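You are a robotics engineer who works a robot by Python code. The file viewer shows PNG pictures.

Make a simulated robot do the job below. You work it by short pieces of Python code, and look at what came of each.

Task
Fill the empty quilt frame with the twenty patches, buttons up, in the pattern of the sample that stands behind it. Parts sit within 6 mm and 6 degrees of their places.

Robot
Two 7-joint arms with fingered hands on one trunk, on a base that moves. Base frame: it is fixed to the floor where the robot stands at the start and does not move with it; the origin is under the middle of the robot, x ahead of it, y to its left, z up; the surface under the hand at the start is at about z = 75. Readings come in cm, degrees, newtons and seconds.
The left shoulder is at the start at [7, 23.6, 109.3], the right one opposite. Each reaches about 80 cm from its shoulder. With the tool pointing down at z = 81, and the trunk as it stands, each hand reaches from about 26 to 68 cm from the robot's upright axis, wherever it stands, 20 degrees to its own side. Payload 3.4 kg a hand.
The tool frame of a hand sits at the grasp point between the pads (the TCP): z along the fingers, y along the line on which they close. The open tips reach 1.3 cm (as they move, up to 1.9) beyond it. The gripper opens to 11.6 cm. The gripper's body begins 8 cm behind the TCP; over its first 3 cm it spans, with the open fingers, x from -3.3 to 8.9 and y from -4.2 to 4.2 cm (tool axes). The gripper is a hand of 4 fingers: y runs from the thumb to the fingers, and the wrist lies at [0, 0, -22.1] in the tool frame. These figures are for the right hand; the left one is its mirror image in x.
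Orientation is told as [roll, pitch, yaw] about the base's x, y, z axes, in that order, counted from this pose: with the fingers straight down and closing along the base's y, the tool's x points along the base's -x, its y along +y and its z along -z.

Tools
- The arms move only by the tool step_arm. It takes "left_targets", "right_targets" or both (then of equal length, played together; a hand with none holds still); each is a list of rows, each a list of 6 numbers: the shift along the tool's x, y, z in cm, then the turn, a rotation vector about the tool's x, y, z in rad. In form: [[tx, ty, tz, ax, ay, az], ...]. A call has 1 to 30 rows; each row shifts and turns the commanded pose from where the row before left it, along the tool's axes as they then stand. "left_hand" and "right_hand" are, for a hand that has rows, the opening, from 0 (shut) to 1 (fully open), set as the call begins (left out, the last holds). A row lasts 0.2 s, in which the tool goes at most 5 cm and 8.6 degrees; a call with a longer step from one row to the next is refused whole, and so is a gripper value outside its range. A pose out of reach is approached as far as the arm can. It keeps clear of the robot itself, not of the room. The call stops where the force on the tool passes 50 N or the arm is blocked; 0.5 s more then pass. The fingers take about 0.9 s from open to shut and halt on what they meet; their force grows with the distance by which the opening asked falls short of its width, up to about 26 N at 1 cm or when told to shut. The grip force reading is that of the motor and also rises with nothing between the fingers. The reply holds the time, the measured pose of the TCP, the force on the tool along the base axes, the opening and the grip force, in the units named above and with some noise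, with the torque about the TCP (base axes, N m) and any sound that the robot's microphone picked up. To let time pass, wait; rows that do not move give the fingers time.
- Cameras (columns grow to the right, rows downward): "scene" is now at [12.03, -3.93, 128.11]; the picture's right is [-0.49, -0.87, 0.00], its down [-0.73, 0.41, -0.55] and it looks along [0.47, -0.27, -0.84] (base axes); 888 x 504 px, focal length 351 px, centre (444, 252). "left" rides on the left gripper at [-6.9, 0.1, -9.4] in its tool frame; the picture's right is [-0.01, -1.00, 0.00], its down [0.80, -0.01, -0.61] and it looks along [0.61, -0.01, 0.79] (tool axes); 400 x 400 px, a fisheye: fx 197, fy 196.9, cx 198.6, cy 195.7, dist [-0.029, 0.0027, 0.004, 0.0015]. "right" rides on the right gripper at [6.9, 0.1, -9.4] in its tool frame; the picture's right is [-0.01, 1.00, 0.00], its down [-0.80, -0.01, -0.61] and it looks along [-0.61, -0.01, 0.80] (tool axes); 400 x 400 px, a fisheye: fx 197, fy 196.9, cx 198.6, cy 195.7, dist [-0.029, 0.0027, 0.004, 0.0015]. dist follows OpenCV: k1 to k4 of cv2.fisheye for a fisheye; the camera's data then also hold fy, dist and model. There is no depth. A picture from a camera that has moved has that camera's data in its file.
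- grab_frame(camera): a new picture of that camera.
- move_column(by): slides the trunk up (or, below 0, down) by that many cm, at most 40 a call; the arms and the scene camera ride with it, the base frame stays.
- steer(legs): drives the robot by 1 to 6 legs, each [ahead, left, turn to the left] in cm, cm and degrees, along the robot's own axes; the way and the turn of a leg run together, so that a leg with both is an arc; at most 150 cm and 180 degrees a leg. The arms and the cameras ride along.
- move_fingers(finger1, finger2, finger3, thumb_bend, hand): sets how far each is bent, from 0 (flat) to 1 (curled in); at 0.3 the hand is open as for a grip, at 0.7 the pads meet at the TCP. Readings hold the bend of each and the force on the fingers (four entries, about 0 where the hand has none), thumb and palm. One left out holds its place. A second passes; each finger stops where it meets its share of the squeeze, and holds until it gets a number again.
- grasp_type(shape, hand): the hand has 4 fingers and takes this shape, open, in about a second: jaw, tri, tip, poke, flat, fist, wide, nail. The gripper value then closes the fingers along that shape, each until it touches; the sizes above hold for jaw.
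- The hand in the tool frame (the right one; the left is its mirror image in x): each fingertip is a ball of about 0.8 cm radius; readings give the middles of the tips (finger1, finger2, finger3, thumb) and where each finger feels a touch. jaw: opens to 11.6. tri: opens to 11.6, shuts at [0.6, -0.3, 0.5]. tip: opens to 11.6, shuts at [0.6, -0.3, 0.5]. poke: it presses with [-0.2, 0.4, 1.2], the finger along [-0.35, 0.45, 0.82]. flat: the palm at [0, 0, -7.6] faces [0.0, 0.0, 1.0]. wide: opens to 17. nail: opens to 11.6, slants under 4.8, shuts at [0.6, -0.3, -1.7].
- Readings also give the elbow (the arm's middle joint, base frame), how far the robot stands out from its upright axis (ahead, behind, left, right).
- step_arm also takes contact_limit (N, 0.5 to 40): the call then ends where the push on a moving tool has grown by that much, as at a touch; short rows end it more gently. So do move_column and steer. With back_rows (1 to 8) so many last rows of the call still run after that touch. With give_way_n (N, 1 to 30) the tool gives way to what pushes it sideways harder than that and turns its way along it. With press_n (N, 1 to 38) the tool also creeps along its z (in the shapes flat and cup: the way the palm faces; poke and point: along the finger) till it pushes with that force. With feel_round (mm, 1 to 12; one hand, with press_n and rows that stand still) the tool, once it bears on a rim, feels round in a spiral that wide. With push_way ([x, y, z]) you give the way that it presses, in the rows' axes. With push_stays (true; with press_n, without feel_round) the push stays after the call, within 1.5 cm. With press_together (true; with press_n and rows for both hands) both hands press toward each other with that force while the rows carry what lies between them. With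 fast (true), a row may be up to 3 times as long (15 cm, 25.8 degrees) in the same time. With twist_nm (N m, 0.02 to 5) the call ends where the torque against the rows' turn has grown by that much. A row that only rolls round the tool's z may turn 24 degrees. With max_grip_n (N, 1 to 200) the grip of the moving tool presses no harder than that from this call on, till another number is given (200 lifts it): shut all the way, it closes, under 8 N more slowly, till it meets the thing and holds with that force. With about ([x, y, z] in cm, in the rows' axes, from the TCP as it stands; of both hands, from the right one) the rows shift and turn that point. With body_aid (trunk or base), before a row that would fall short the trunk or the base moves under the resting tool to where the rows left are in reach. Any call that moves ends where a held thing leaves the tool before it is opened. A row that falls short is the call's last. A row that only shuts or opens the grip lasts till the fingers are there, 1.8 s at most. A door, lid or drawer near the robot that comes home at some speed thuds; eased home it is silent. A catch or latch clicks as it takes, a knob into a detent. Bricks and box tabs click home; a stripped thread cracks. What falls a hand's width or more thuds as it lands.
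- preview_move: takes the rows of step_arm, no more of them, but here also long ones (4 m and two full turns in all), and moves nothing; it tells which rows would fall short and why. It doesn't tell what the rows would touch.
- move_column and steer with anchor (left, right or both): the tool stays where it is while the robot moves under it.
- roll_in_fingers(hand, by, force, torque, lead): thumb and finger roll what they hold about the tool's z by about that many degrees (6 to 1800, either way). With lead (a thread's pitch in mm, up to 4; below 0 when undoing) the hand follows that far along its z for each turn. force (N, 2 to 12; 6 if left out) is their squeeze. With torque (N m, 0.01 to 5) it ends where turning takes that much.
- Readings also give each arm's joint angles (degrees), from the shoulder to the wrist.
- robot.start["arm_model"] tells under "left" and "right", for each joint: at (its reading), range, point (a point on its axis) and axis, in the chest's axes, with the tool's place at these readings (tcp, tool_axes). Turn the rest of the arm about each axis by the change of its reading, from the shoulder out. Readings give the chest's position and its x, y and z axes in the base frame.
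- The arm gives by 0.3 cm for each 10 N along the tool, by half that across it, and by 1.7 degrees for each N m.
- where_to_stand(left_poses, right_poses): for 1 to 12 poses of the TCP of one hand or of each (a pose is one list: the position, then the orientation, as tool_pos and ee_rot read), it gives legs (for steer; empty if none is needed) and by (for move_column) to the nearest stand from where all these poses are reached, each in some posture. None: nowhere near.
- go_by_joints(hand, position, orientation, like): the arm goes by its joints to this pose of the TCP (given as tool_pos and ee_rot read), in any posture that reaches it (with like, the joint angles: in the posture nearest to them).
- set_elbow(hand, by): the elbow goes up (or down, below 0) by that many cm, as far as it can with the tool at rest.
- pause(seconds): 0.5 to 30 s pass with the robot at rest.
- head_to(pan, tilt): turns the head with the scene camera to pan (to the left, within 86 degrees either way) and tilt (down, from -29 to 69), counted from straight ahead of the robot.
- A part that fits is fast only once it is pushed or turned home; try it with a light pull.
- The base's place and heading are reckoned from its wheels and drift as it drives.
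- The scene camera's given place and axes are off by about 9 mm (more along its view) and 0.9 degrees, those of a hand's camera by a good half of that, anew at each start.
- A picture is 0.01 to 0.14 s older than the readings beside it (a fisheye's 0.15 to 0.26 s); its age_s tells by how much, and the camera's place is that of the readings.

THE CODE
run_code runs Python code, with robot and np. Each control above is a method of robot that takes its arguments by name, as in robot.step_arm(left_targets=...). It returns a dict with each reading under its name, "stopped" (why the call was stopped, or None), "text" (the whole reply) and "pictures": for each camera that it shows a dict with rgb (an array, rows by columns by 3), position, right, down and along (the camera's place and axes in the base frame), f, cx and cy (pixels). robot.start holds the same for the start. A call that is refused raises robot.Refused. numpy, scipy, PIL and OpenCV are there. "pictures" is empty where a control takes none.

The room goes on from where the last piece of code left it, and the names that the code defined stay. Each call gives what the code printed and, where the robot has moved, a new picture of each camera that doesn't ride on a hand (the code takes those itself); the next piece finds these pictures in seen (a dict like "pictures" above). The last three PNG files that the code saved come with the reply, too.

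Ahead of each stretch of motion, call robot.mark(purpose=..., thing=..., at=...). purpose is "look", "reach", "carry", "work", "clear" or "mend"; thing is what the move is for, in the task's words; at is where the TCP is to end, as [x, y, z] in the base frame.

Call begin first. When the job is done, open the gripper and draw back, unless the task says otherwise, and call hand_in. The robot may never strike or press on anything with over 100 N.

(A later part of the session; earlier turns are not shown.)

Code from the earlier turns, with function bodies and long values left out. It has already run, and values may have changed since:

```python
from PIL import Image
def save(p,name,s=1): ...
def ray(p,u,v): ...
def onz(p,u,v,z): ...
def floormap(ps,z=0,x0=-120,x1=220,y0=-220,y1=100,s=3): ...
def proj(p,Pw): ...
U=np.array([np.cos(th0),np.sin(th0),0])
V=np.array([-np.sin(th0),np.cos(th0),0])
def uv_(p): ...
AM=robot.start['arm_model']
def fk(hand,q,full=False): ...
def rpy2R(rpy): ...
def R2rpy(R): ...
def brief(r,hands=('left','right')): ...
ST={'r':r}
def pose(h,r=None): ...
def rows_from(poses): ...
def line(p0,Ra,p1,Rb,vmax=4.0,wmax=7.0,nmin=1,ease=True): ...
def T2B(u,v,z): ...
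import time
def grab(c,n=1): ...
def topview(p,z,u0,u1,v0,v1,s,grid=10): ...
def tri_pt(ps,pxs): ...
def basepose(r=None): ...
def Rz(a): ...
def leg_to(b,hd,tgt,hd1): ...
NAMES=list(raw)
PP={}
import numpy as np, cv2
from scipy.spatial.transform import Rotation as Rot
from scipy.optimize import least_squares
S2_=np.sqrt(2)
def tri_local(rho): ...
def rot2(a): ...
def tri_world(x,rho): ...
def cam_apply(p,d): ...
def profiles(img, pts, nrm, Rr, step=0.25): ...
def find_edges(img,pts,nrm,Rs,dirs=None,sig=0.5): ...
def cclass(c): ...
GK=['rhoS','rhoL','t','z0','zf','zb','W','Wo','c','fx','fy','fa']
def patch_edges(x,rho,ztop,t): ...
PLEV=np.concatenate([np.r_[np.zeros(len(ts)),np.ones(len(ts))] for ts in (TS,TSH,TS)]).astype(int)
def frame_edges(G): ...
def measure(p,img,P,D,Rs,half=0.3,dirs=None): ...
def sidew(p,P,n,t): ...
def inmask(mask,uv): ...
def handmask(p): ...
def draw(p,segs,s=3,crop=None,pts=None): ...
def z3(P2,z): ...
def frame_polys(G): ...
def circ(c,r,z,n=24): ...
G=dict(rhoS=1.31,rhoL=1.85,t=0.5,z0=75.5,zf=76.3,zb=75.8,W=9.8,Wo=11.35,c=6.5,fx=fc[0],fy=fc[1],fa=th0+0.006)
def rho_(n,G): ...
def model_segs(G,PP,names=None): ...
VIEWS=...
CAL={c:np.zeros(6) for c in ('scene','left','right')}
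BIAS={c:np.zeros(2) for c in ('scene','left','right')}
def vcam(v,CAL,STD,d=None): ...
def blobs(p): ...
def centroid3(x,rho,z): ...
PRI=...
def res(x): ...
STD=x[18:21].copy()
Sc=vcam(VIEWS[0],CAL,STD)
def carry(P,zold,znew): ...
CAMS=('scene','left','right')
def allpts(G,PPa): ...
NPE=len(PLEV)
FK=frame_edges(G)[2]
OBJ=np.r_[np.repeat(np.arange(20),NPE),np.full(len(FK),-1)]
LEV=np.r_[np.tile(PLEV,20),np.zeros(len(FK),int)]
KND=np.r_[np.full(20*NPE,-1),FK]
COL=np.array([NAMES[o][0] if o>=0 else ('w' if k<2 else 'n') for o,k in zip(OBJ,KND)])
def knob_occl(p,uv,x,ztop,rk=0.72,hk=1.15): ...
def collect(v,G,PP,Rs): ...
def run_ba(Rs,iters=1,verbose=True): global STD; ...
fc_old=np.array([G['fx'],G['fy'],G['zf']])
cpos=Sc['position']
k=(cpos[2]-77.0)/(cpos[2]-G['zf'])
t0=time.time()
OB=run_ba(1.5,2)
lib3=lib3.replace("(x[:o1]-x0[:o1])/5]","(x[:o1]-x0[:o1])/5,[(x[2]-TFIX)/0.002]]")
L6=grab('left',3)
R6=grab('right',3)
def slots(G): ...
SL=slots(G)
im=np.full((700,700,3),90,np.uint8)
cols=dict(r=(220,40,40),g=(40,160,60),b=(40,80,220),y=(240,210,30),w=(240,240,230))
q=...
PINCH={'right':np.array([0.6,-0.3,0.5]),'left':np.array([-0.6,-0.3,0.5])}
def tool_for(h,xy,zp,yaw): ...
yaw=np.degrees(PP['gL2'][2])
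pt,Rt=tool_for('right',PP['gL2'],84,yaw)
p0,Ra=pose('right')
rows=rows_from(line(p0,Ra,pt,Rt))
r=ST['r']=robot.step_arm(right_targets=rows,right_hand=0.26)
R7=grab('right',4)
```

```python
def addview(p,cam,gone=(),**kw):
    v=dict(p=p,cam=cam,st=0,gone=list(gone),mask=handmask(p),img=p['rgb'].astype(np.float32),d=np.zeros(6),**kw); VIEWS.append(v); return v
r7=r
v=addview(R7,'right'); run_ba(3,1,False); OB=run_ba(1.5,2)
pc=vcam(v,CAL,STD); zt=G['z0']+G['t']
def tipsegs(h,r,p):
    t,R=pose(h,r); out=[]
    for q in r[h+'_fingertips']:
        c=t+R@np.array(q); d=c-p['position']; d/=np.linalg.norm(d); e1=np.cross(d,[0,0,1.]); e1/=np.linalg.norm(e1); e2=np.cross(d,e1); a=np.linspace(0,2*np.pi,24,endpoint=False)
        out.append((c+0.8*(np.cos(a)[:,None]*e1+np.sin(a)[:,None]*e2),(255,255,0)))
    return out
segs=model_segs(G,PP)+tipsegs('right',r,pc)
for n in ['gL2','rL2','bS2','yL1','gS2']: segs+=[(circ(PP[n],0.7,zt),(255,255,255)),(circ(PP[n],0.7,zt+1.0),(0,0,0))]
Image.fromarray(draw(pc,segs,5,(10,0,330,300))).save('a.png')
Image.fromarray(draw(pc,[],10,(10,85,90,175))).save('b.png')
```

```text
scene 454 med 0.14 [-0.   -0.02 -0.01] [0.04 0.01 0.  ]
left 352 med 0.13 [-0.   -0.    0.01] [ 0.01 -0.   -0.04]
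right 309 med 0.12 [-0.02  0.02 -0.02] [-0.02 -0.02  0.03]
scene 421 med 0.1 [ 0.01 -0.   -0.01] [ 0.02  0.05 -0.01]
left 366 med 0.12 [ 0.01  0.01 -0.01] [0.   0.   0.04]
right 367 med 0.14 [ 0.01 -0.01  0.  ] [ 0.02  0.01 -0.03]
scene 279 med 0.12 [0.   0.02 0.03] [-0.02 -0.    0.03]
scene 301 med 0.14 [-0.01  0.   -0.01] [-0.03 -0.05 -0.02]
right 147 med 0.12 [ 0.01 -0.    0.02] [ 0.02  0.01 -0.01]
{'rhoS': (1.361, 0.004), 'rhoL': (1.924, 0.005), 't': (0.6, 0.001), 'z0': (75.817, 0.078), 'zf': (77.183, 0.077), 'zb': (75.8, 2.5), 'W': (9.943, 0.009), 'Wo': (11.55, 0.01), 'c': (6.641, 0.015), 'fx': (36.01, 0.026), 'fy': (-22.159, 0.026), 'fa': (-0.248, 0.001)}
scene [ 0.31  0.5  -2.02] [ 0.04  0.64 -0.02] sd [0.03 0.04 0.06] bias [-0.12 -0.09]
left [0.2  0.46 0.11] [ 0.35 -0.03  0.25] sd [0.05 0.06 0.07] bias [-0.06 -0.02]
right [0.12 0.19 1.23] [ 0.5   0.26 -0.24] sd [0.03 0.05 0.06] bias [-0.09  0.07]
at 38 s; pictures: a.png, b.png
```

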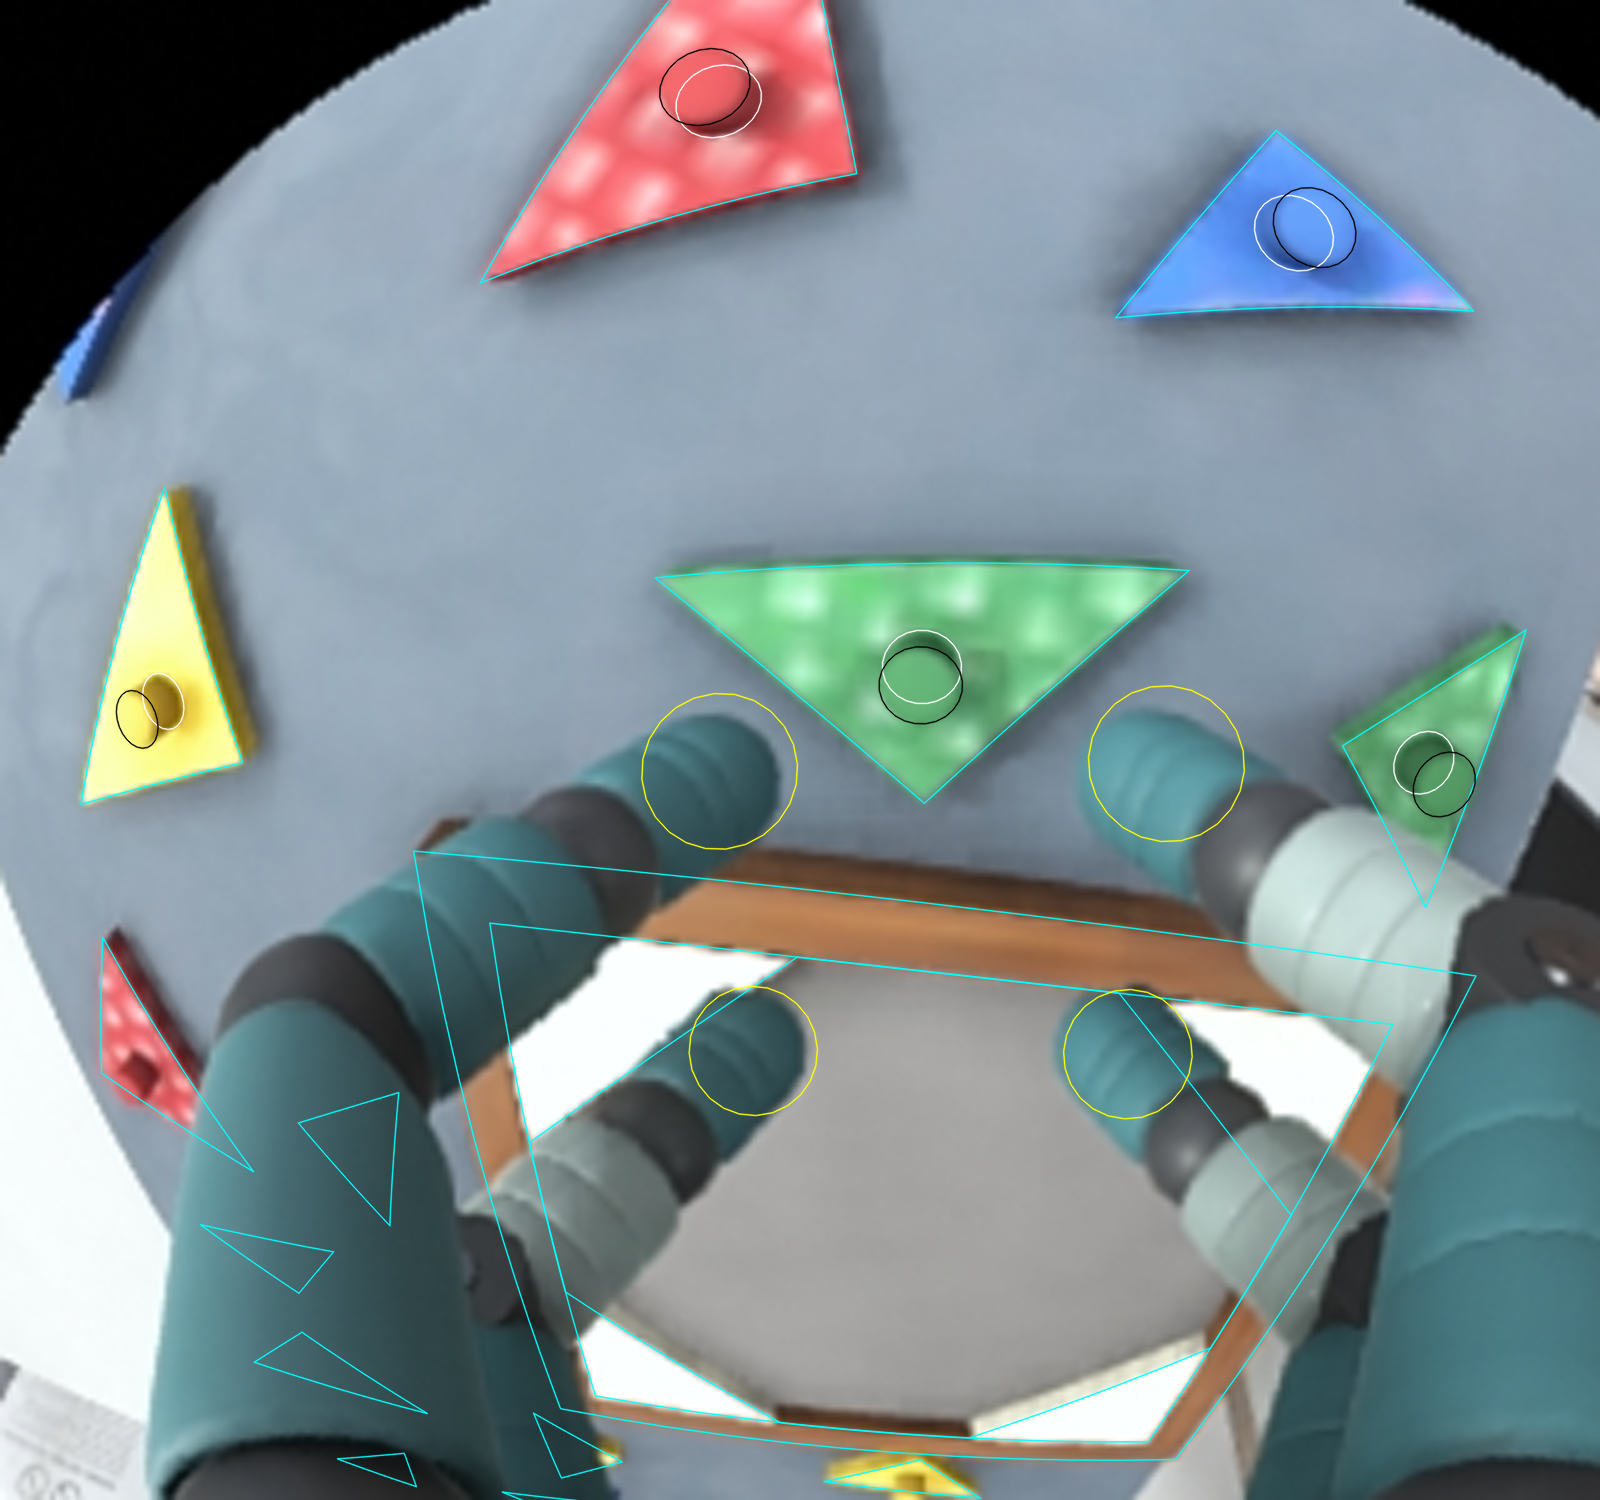

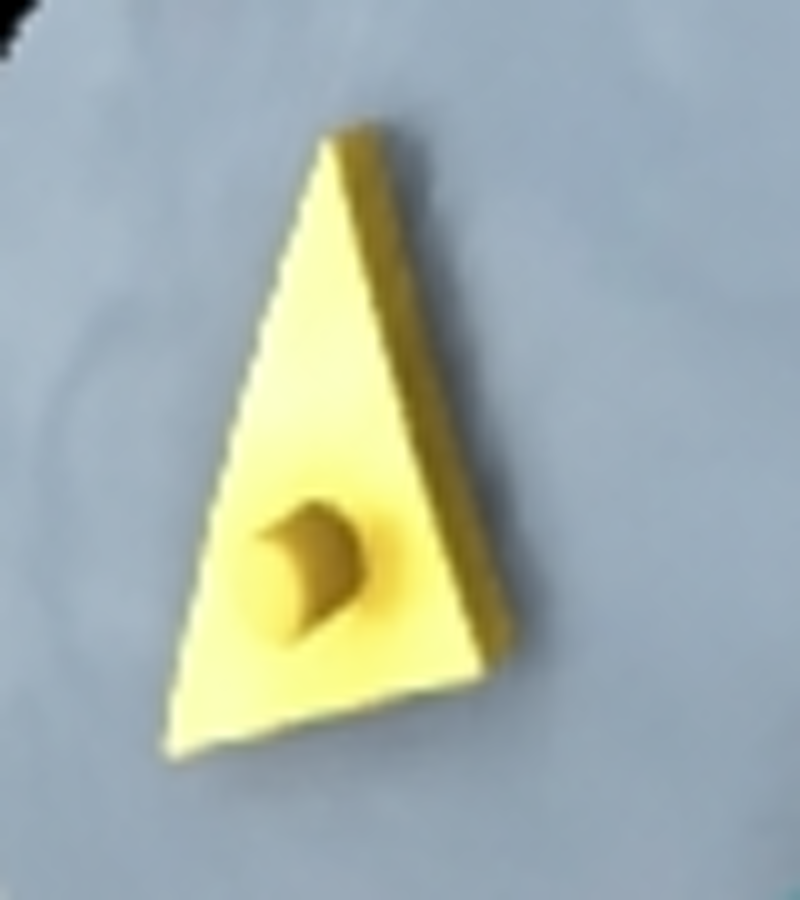

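```python
robot.mark(purpose='reach',thing='large green patch',at=[float(x) for x in pt])
r=ST['r']=robot.move_fingers(finger2=0.08,finger3=0.08,hand='right')
print([l for l in r['text'].split('\n') if l.startswith('right') or not l.startswith('left')])
time.sleep(0.3); R8=grab('right',4); save(R8,'a.png',3)
```

```text
['t: 39.7', 'right_tool_pos: [33.3, -37.63, 84.61]', 'right_ee_rot: [0.0, 0.1, 84.0]', 'right_ft_force: [-0.3, 0.9, -0.6]', 'right_mean force: [0.16, -0.11, -0.03]', 'right_ft_torque: [0.0, -0.02, 0.01]', 'right_finger_gap: 3.15', 'right_gripper_force: 0.0', 'right_shape: fingers', 'right_bend: [0.59, 0.27, 0.27, 0.6]', 'right_finger forces: [0.1, 0.0, 0.0, 0.1, 0.1, 0.1]', 'right_fingertips: [[1.95, 2.28, 0.47], [-1.86, 6.9, 0.12], [-1.95, -6.96, 0.1], [1.9, -2.24, 0.44]]', 'right_joint angles: [-50.0, 140.6, 44.9, 132.7, -77.2, 58.5, 69.0]', 'right_elbow: [18.55, -59.49, 122.06]', 'trunk travel left (down, up): [-60.0, 34.0]', 'robot x, y, heading: [3.77, -15.35, -14.5]', 'stands out: [55.3, 26.3, 48.3, 46.8]', 'chest position: [4.22, -14.96, 109.22]', 'chest axes: [[0.9678, -0.2518, -0.0026], [0.2518, 0.9678, -0.0001], [0.0025, -0.0005, 1.0]]', 'head pan, tilt: [-0.1, 60.1]']
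at 40 s; pictures: scene, a.png
```

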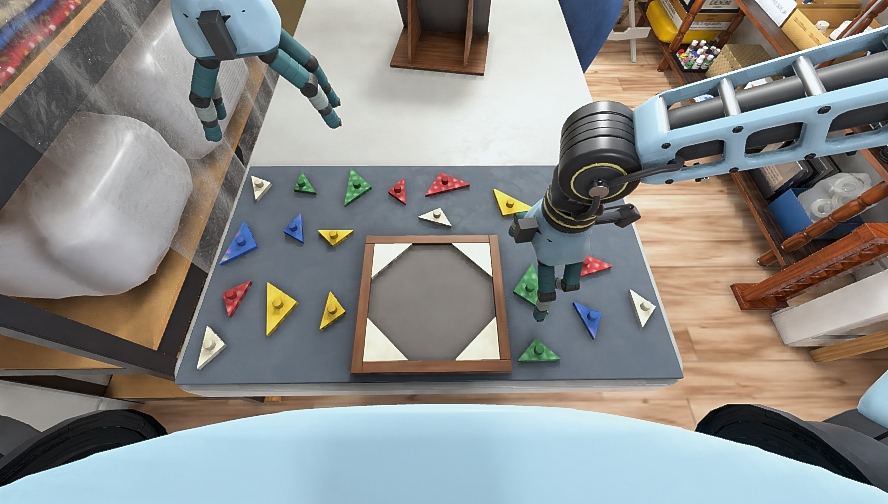

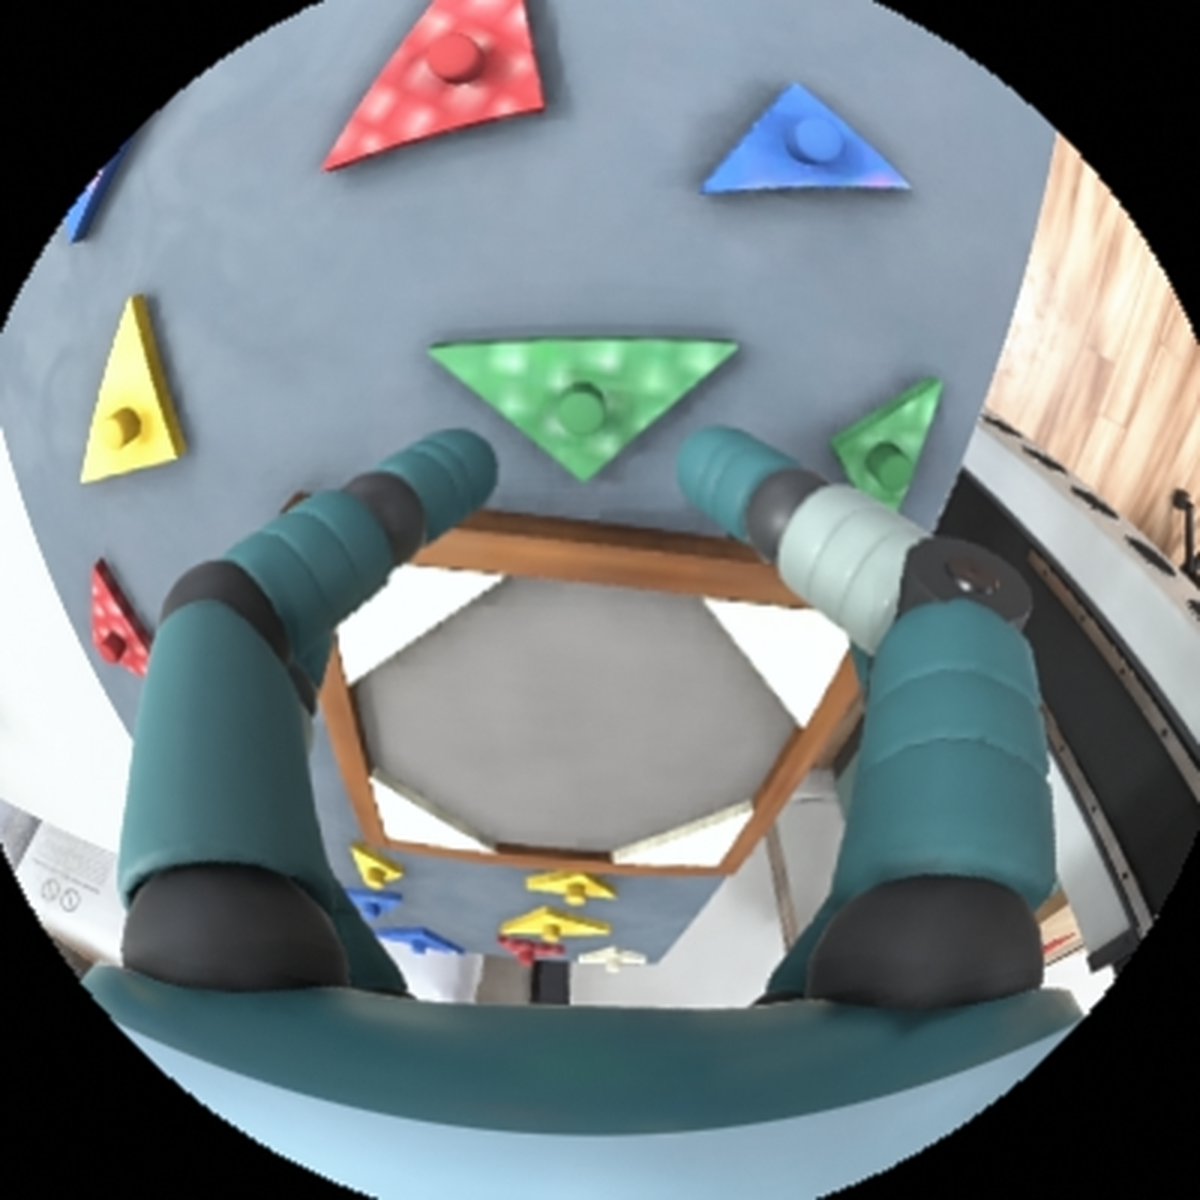

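```python
r=ST['r']=robot.pause(seconds=0.5)
def show(r,h): print('; '.join(l for l in r['text'].split('\n') if not l.startswith(('left' if h=='right' else 'right','trunk','stands','head','chest axes'))))
show(r,'right')
R9=grab('right',4)
for a,b in ((R7,R8),(R8,R9)):
    print(cv2.phaseCorrelate(cv2.cvtColor(a['rgb'][10:140,100:320],cv2.COLOR_RGB2GRAY).astype(np.float32),cv2.cvtColor(b['rgb'][10:140,100:320],cv2.COLOR_RGB2GRAY).astype(np.float32)))
for q in (R7,R8,R9): print(q['position'],q['along'],q['right'],q['age_s'])
```

```text
t: 40.2; right_tool_pos: [33.3, -37.63, 84.61]; right_ee_rot: [0.0, 0.1, 84.0]; right_ft_force: [-0.1, 0.2, 0.5]; right_mean force: [-0.09, 0.13, 0.15]; right_ft_torque: [0.04, 0.0, -0.01]; right_finger_gap: 3.15; right_gripper_force: 0.1; right_shape: fingers; right_bend: [0.59, 0.18, 0.18, 0.6]; right_finger forces: [0.1, 0.0, 0.0, 0.0, 0.0, 0.1]; right_fingertips: [[1.95, 2.28, 0.47], [-1.81, 7.64, -0.22], [-1.88, -7.74, -0.25], [1.9, -2.24, 0.44]]; right_joint angles: [-50.0, 140.6, 44.9, 132.7, -77.2, 58.5, 69.0]; right_elbow: [18.55, -59.49, 122.06]; robot x, y, heading: [3.77, -15.35, -14.5]; chest position: [4.22, -14.96, 109.22]
((0.34524449447640393, 1.0346132815271858), 0.9782493203245564)
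((0.5133740945929759, 0.4948905876709233), 0.9957884831683625)
[ 32.66 -44.41  94.03] [ 0.0686  0.6001 -0.797 ] [-9.935e-01  1.145e-01  7.000e-04] 0.218
[ 32.66 -44.43  94.04] [ 0.0686  0.6    -0.797 ] [-9.934e-01  1.147e-01  8.000e-04] 0.218
[ 32.66 -44.43  94.04] [ 0.0686  0.6    -0.797 ] [-9.934e-01  1.147e-01  8.000e-04] 0.228
at 40 s; pictures: scene
```

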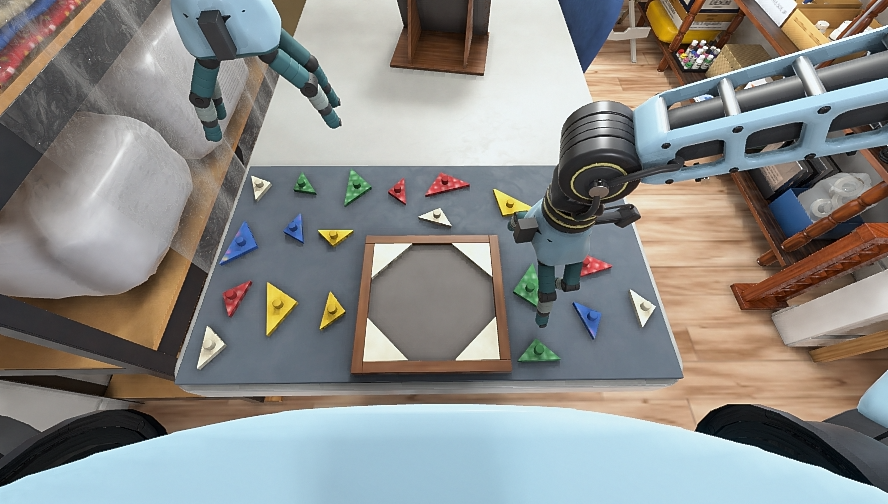

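```python
v['p']=R9; v['img']=R9['rgb'].astype(np.float32); v['mask']=handmask(R9); OB=run_ba(1.5,2)
pc=vcam(v,CAL,STD)
def fit_tip(p,img,c0,side):
    # side=+1: tip on the picture's right (its end points left)
    uv=proj(p,c0)[0]; rad=0.75/np.linalg.norm(c0-p['position'])*197; x=np.r_[uv,rad]
    ang=np.radians(np.linspace(140,275,20)) if side>0 else np.radians(np.linspace(-95,40,20))
    n=np.stack([np.cos(ang),np.sin(ang)],1)
    for Rs in (5,3,2):
        pts=x[:2]+x[2]*n; off,mag,ci,co=find_edges(img,pts[:,None,:],n,Rs); m=pts+n*off[:,None]
        s=least_squares(lambda x:np.linalg.norm(m-x[:2],axis=1)-x[2],x,loss='soft_l1',f_scale=0.2); x=s.x
    return x,m,np.median(np.abs(s.fun))
t,R=pose('right'); ms=[]
for i,side in ((0,1),(3,-1)):
    c0=t+R@np.array(r['right_fingertips'][i]); x,m,e=fit_tip(pc,v['img'],c0,side); ms.append(m)
    d=np.linalg.norm(c0-pc['position']); c=pc['position']+ray(pc,*x[:2])*d
    print(r['right_fingertips'][i],(R.T@(c-t)).round(2),'rad',x[2]/197*d,e)
Image.fromarray(draw(pc,tipsegs('right',r,pc),10,(110,100,290,200),pts=np.vstack(ms))).save('a.png')
```

```text
scene 454 med 0.13 [-0.01 -0.02 -0.01] [0.04 0.01 0.01]
left 352 med 0.13 [-0.   -0.    0.01] [ 0.01 -0.01 -0.03]
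right 308 med 0.12 [-0.02  0.02 -0.02] [-0.02 -0.02  0.04]
scene 420 med 0.1 [ 0.01 -0.   -0.01] [ 0.02  0.05 -0.01]
left 367 med 0.12 [ 0.01  0.01 -0.01] [0.   0.01 0.04]
right 367 med 0.14 [ 0.01 -0.02  0.01] [ 0.02  0.01 -0.02]
scene 279 med 0.12 [0.   0.02 0.02] [-0.02 -0.01  0.03]
scene 301 med 0.13 [-0.    0.   -0.01] [-0.03 -0.04 -0.02]
right 216 med 0.12 [ 0.01 -0.    0.01] [ 0.02  0.02 -0.02]
{'rhoS': (1.363, 0.004), 'rhoL': (1.923, 0.005), 't': (0.6, 0.001), 'z0': (75.808, 0.078), 'zf': (77.18, 0.077), 'zb': (75.8, 2.5), 'W': (9.945, 0.009), 'Wo': (11.551, 0.01), 'c': (6.645, 0.014), 'fx': (36.001, 0.026), 'fy': (-22.132, 0.025), 'fa': (-0.248, 0.001)}
scene [ 0.3   0.5  -2.03] [ 0.03  0.63 -0.02] sd [0.03 0.04 0.06] bias [-0.12 -0.1 ]
left [0.18 0.46 0.11] [ 0.34 -0.03  0.24] sd [0.05 0.06 0.07] bias [-0.06 -0.02]
right [0.16 0.17 1.2 ] [ 0.47  0.24 -0.26] sd [0.03 0.05 0.06] bias [-0.08  0.07]
[1.95, 2.28, 0.47] [1.79 2.17 0.42] rad 0.7639750210993731 0.1301883153484864
[1.9, -2.24, 0.44] [ 1.8  -2.31  0.38] rad 0.7269706170854296 0.033769959734890165
at 40 s; pictures: a.png
```

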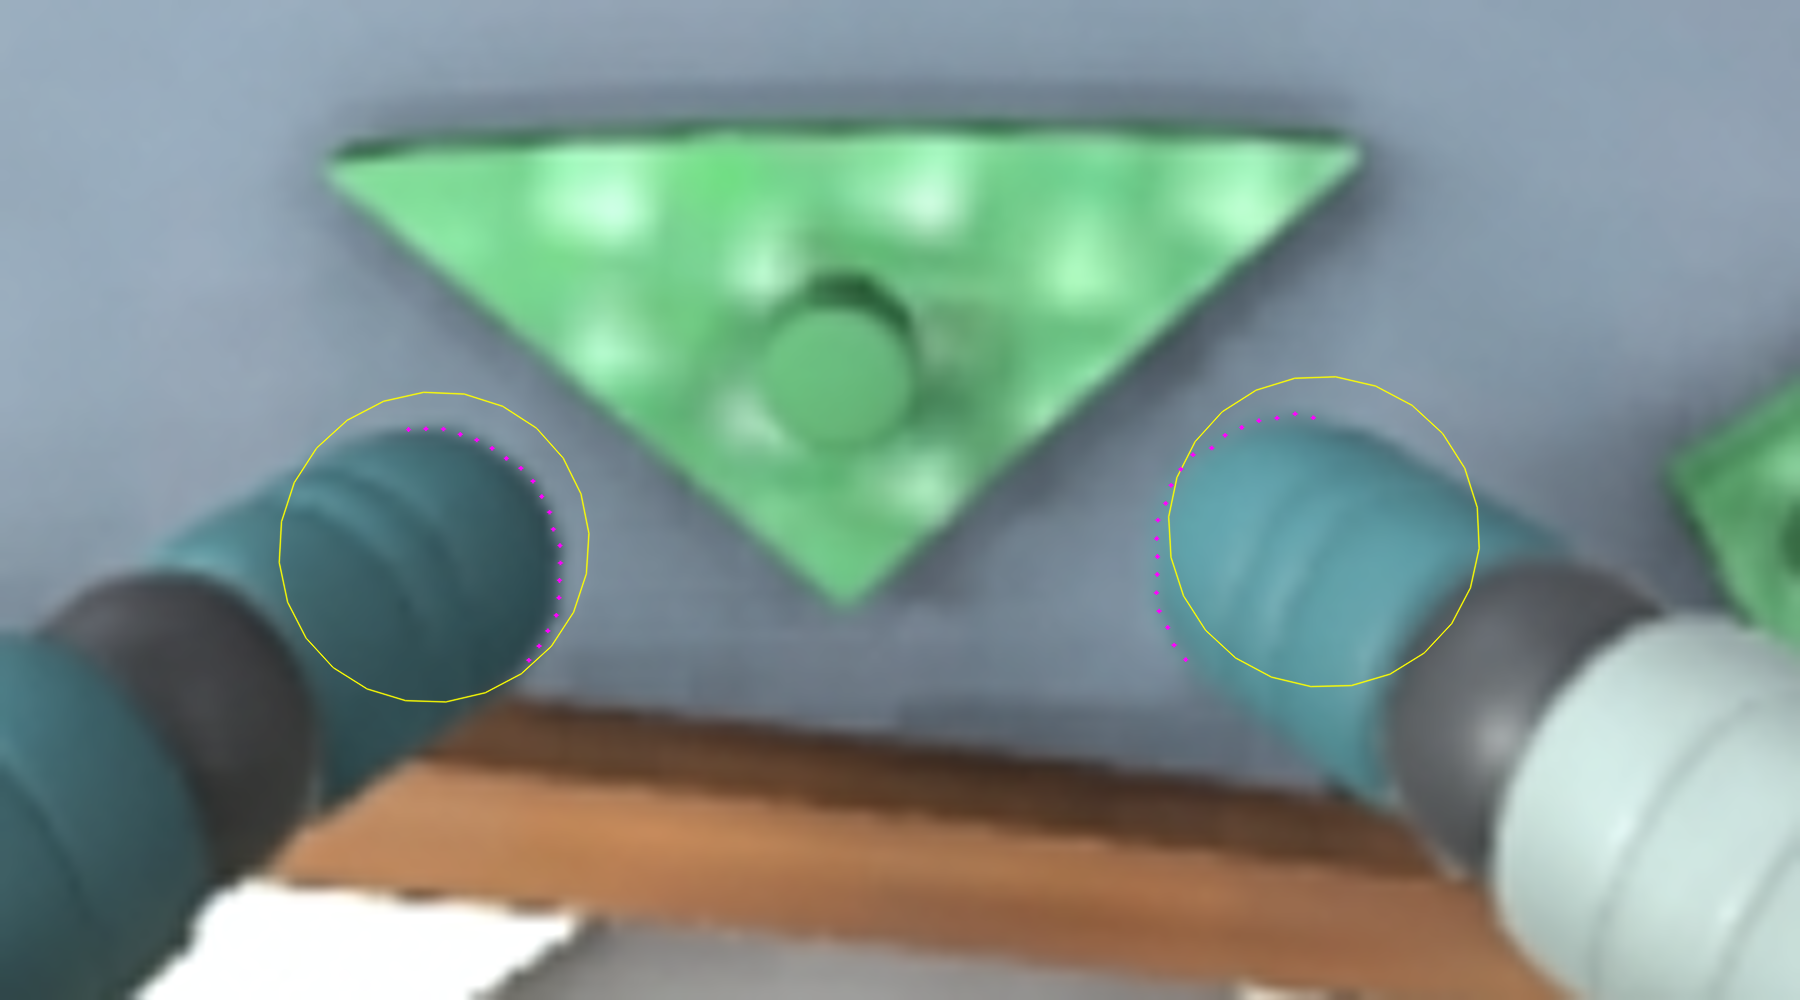

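```python
PINCH={'right':np.array([1.82,-0.06,0.45]),'left':np.array([-1.9,0,0.48])}
def pinch_pos(h,r=None):
    t,R=pose(h,r); return t+R@PINCH[h]
def go(h,poses,settle=0,**kw):
    rows=rows_from(poses)+[[0.]*6]*settle
    r=ST['r']=robot.step_arm(**{h+'_targets':rows},**kw)
    if r['stopped']: print('STOPPED',r['stopped'])
    return r
zt=G['z0']+G['t']
pt,Rt=tool_for('right',PP['gL2'],zt+2.0,np.degrees(PP['gL2'][2]))
robot.mark(purpose='reach',thing='large green patch',at=[float(x) for x in pt-[0,0,1.15]])
r=ST['r']=robot.move_fingers(finger1=0.615,thumb_bend=0.62,finger2=0.0,finger3=0.0,hand='right')
r=go('right',line(*pose('right'),pt,Rt,vmax=2),settle=1); show(r,'right'); print(pt)
R10=grab('right',4); v=addview(R10,'right'); OB=run_ba(1.5,2); pc=vcam(v,CAL,STD); zt=G['z0']+G['t']
print(pinch_pos('right'),PP['gL2'],zt)
segs=model_segs(G,PP)+tipsegs('right',r,pc)+[(circ(PP['gL2'],0.7,zt),(255,255,255)),(circ(PP['gL2'],0.7,zt+1.0),(0,0,0))]
Image.fromarray(draw(pc,segs,4,(0,0,400,320))).save('a.png')
```

```text
t: 42.5; right_tool_pos: [33.59, -35.95, 78.68]; right_ee_rot: [0.1, 0.3, 84.4]; right_ft_force: [0.1, 0.1, 0.6]; right_ft_torque: [0.03, -0.01, 0.0]; right_finger_gap: 2.62; right_gripper_force: 0.0; right_shape: fingers; right_bend: [0.61, 0.0, 0.0, 0.62]; right_finger forces: [0.1, 0.0, 0.0, 0.1, 0.0, 0.1]; right_fingertips: [[1.91, 2.26, 0.54], [-1.87, 9.19, -1.12], [-1.89, -9.24, -1.1], [1.92, -2.0, 0.48]]; right_joint angles: [-61.7, 146.3, 44.9, 129.3, -88.1, 54.1, 76.5]; right_elbow: [22.46, -58.18, 118.71]; right joints allow a turn about the tool's z of: [90.0, -240.0]; robot x, y, heading: [3.77, -15.36, -14.5]; chest position: [4.23, -15.07, 109.03]
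[ 33.72702374 -36.18582364  78.85787383]
scene 454 med 0.13 [-0.01 -0.01 -0.01] [ 0.03 -0.    0.01]
left 352 med 0.13 [-0.   -0.    0.01] [ 0.   -0.01 -0.04]
right 310 med 0.12 [-0.02  0.02 -0.01] [-0.02 -0.03  0.04]
scene 420 med 0.1 [ 0.01 -0.   -0.01] [ 0.01  0.04 -0.01]
left 368 med 0.12 [ 0.01  0.01 -0.01] [0.01 0.01 0.04]
right 364 med 0.14 [ 0.01 -0.01  0.01] [ 0.02  0.01 -0.02]
scene 279 med 0.12 [0.   0.02 0.02] [-0.02 -0.    0.03]
scene 301 med 0.13 [ 0.    0.   -0.01] [-0.02 -0.03 -0.02]
right 216 med 0.15 [0.05 0.01 0.03] [ 0.01  0.06 -0.01]
right 88 med 0.26 [-0.05 -0.01 -0.02] [ 0.01 -0.04 -0.01]
{'rhoS': (1.362, 0.004), 'rhoL': (1.924, 0.005), 't': (0.6, 0.001), 'z0': (75.773, 0.076), 'zf': (77.15, 0.075), 'zb': (75.8, 2.5), 'W': (9.95, 0.008), 'Wo': (11.556, 0.009), 'c': (6.649, 0.013), 'fx': (35.971, 0.025), 'fy': (-22.139, 0.024), 'fa': (-0.248, 0.001)}
scene [ 0.32  0.52 -2.04] [ 0.02  0.65 -0.01] sd [0.03 0.04 0.06] bias [-0.12 -0.1 ]
left [0.19 0.46 0.13] [ 0.34 -0.04  0.26] sd [0.05 0.06 0.07] bias [-0.06 -0.02]
right [0.12 0.12 1.18] [ 0.45  0.25 -0.23] sd [0.02 0.05 0.06] bias [-0.08  0.06]
[ 33.47110348 -37.76941284  78.23943159] [ 33.56520163 -38.0139004    1.46838148] 76.3727379124477
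at 42 s; pictures: scene, a.png
```

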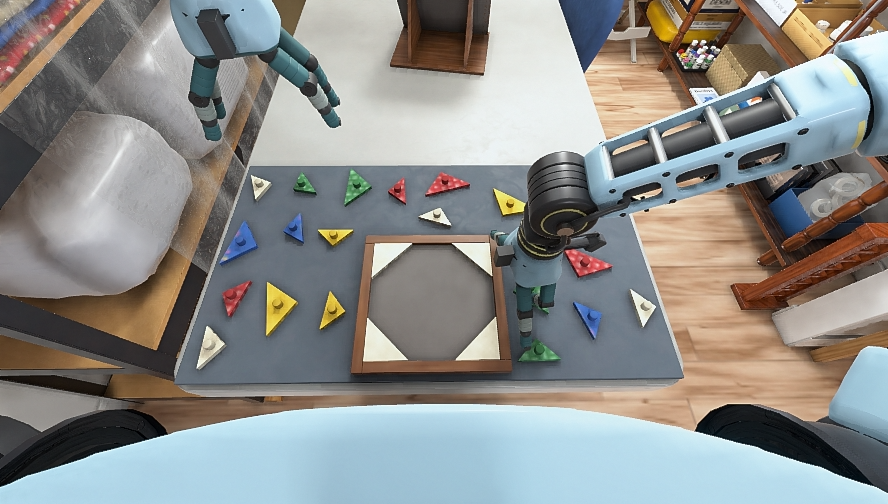

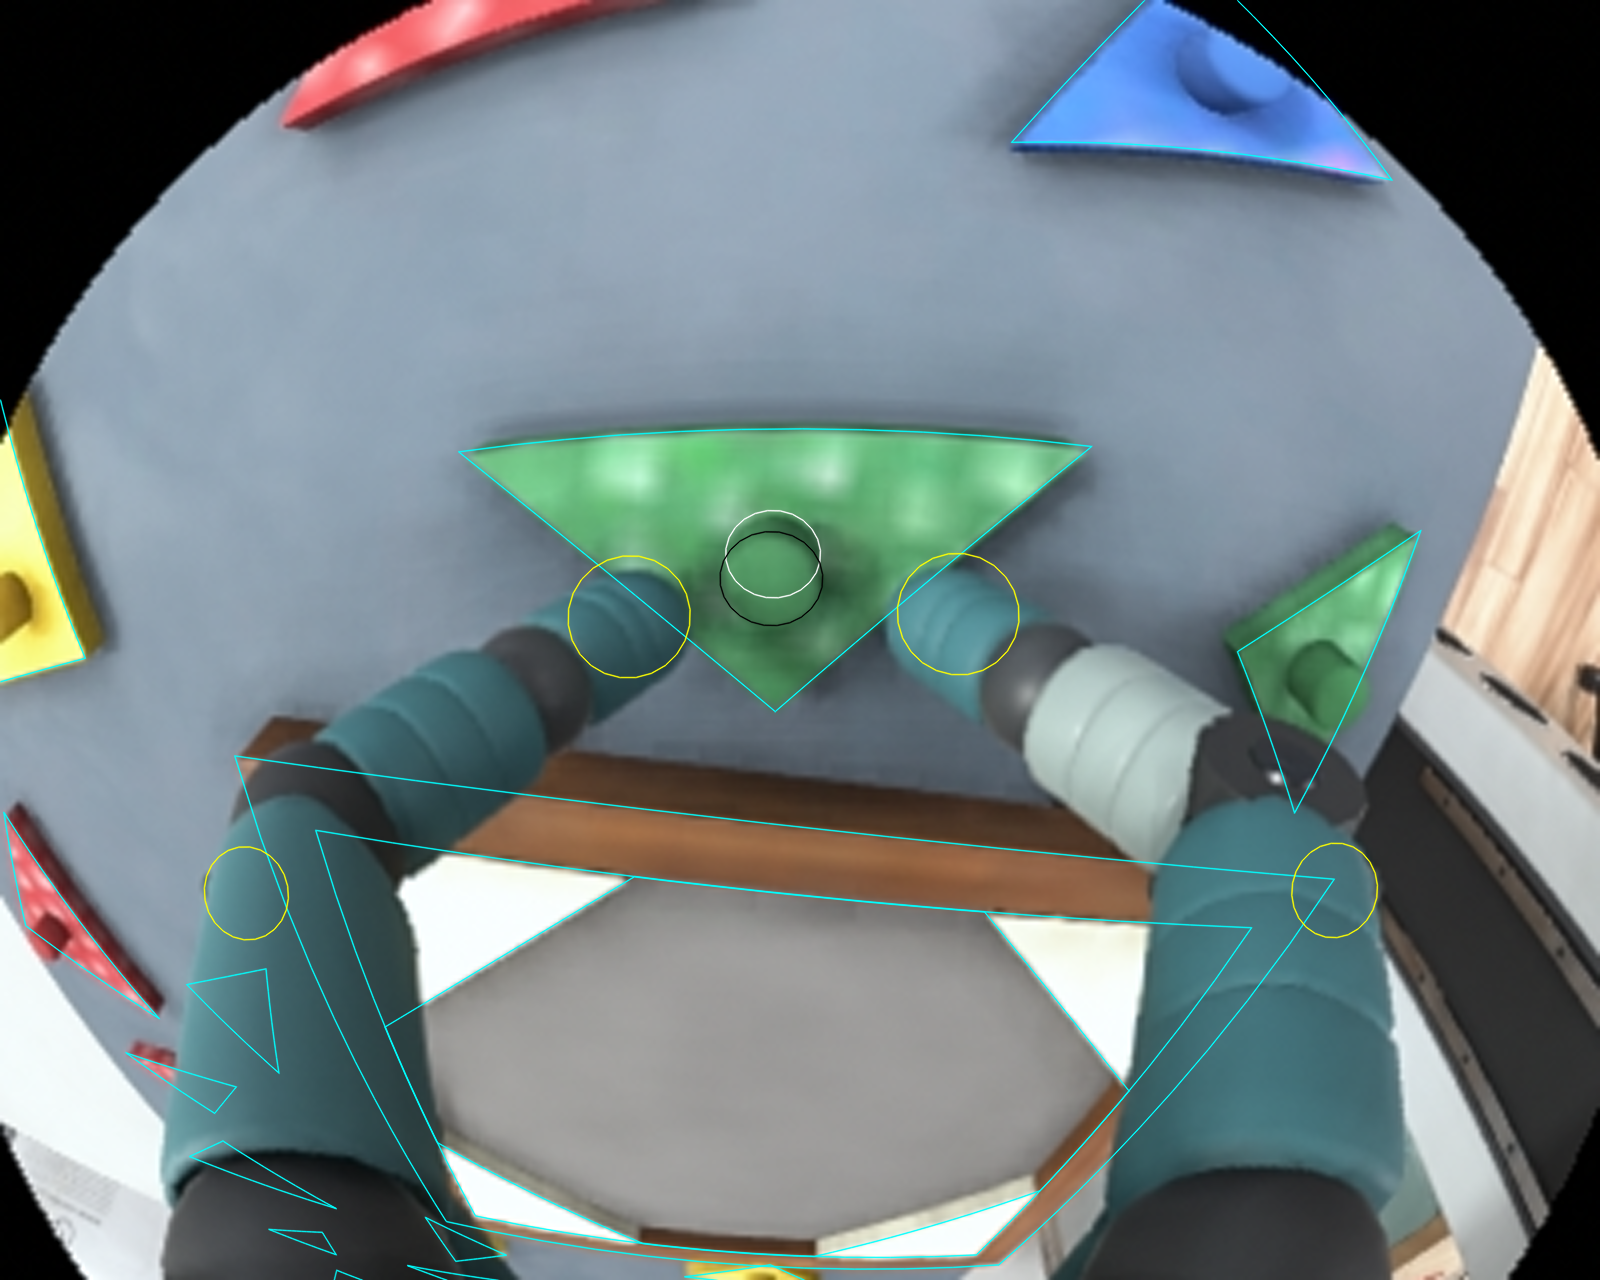

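```python
def to_chest(p,R,r=None):
    r=r or ST['r']; C=np.array(r['chest axes']).T; c=np.array(r['chest position'])
    return C.T@(p-c),C.T@R
def ik(h,p,R,q0,wq=0.002,qn=None):
    pc_,Rc=to_chest(p,R); rg=np.array(AM[h]['range']); qn=np.array(q0 if qn is None else qn,float)
    def f(q):
        a,B=fk(h,q); return np.r_[a-pc_,Rot.from_matrix(B@Rc.T).as_rotvec()*20,(q-qn)*wq]
    s=least_squares(f,np.clip(q0,rg[:,0]+1,rg[:,1]-1),bounds=(rg[:,0],rg[:,1]))
    return s.x,np.linalg.norm(s.fun[:6])
SL=slots(G)
for sl,yaw in (('gC',135-14.2),('rC',60),('bC',90),('yC',90)):
    p1,R1=tool_for('right',SL[sl],83,yaw); p0,Ra=pose('right'); pl=p0+[0,0,4.5]
    print(sl,robot.preview_move(right_targets=rows_from(line(p0,Ra,pl,Ra)+line(pl,Ra,p1,R1)[1:]))['text'])
rng=np.random.default_rng(0); rg=np.array(AM['right']['range'])
p1,R1=tool_for('right',SL['gC'],83,121)
sols=[]
for i in range(40):
    q,e=ik('right',p1,R1,rng.uniform(rg[:,0],rg[:,1]),wq=1e-4)
    if e<0.1: sols.append(q)
for q in sorted(sols,key=lambda q:q[0]): print(q.round(0),fk('right',q,True)[2][3].round(0))
```

```text
gC right hand would fall short: row 6, 7, 8, 9 (row 6: joint 1, 2 at its end (1 is at the shoulder); short by 2.1 cm and 7.0 degrees; another posture of the arm reaches the last pose; with body_aid the robot looks for a place from which the rows are in reach)
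right fingertips at the last pose, as now bent (base frame): [[37.8, -29.7, 83.1], [29.9, -30.1, 84.7], [45.7, -20.6, 84.8], [41.5, -27.6, 83.1]]
rC right hand would fall short: row 4, 5, 6, 7, 8, 9 (row 4: joint 1, 2 at its end (1 is at the shoulder); short by 1.0 cm and 1.0 degrees; another posture of the arm reaches the last pose; with body_aid the robot looks for a place from which the rows are in reach)
right fingertips at the last pose, as now bent (base frame): [[40.3, -17.3, 83.2], [36.2, -10.5, 84.8], [52.1, -19.7, 84.8], [44.0, -19.3, 83.2]]
bC right hand would fall short: row 5, 6, 7, 8, 9, 10 (row 5: joint 1, 2 at its end (1 is at the shoulder); short by 3.2 cm and 1.0 degrees; another posture of the arm reaches the last pose; with body_aid the robot looks for a place from which the rows are in reach)
right fingertips at the last pose, as now bent (base frame): [[29.9, -15.8, 83.1], [22.9, -12.0, 84.7], [41.3, -12.0, 84.8], [34.1, -15.8, 83.1]]
yC right hand would fall short: row 5, 6, 7 (row 5: joint 1, 2 at its end (1 is at the shoulder); short by 2.7 cm and 1.0 degrees; another posture of the arm reaches the last pose; with body_aid the robot looks for a place from which the rows are in reach)
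right fingertips at the last pose, as now bent (base frame): [[27.3, -26.0, 83.1], [20.3, -22.2, 84.7], [38.7, -22.2, 84.7], [31.5, -26.0, 83.1]]
[  53.   19.  -61.  114. -119.  115.   34.] [ 29. -30. -15.]
[  53.   19.  -61.  114.   61. -115. -146.] [ 29. -30. -15.]
[ 85.  26. -91. 114. -96.  88.  42.] [ 32. -33.  -2.]
[ 103.   24. -108.  114.  -84.   74.   42.] [ 32. -32.   5.]
[ 139.   -2. -141.  114.  -40.   38.   21.] [ 26. -21.  19.]
[ 146.  -12. -147.  114.  -16.   33.    2.] [ 23. -16.  21.]
at 42 s; pictures: scene
```

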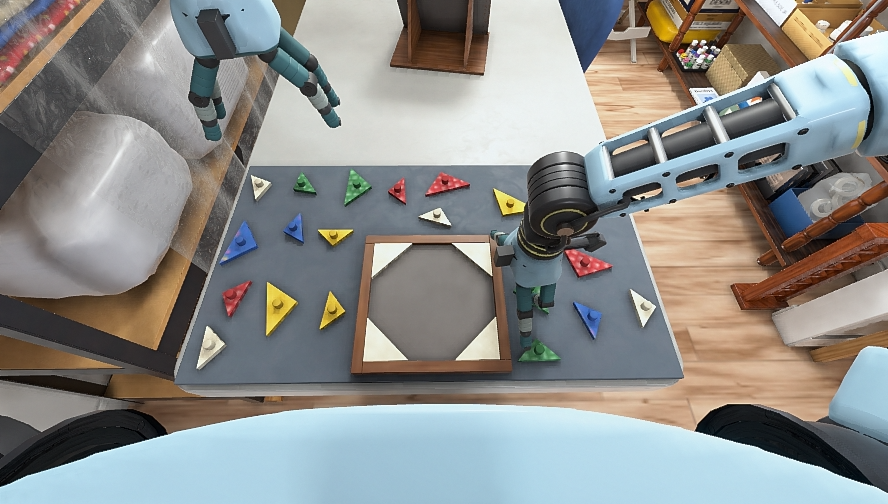

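```python
zt=G['z0']+G['t']
p0,Ra=pose('right')
pt,Rt=tool_for('right',PP['gL2'],zt+1.3,np.degrees(PP['gL2'][2]))
ps=line(p0,Ra,pt,Rt,nmin=2)+[(pt-[0,0,0.08*k],Rt) for k in range(1,10)]
robot.mark(purpose='reach',thing='large green patch',at=[float(x) for x in pt-[0,0,0.5]])
r=go('right',ps,contact_limit=2.0); show(r,'right'); print(pinch_pos('right'),PP['gL2'],zt)
R11=grab('right',4); pc=cam_apply(R11,CAL['right'])
segs=model_segs(G,PP)+tipsegs('right',r,pc)+[(circ(PP['gL2'],0.7,zt),(255,255,255)),(circ(PP['gL2'],0.7,zt+1.0),(0,0,0))]
Image.fromarray(draw(pc,segs,7,(90,80,300,220))).save('a.png')
```

```text
STOPPED stopped in row 7 (right hand): the force on the tool changed by as much as was asked; the commanded pose now lies on the row's line, as far along as the tool got
t: 44.3; right_tool_pos: [33.71, -36.07, 78.06]; right_ee_rot: [0.0, -0.2, 84.5]; right_ft_force: [0.6, -0.6, 0.8]; right_ft_torque: [-0.05, -0.06, -0.01]; right_finger_gap: 2.5; right_gripper_force: 0.9; right_shape: fingers; right_bend: [0.61, 0.0, 0.0, 0.62]; right_finger forces: [0.6, 0.0, 0.0, 0.1, 1.0, 0.1]; right_fingertips: [[1.84, 1.98, 0.43], [-1.87, 9.19, -1.12], [-1.89, -9.24, -1.1], [1.92, -2.0, 0.48]]; right_touch: [[2.1, 2.2, 1.38], -, -, [2.1, -2.06, 1.39]]; right_joint angles: [-62.4, 146.1, 44.1, 128.8, -89.1, 53.1, 76.2]; right_elbow: [22.58, -58.16, 118.35]; right joints allow a turn about the tool's z of: [90.0, -240.0]; robot x, y, heading: [3.77, -15.36, -14.5]; chest position: [4.23, -15.08, 109.03]; stopped in row 7 (right hand): the force on the tool changed by as much as was asked; the commanded pose now lies on the row's line, as far along as the tool got
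[ 33.59543612 -37.88579723  77.60364976] [ 33.56520163 -38.0139004    1.46838148] 76.3727379124477
at 44 s; pictures: scene, a.png
```

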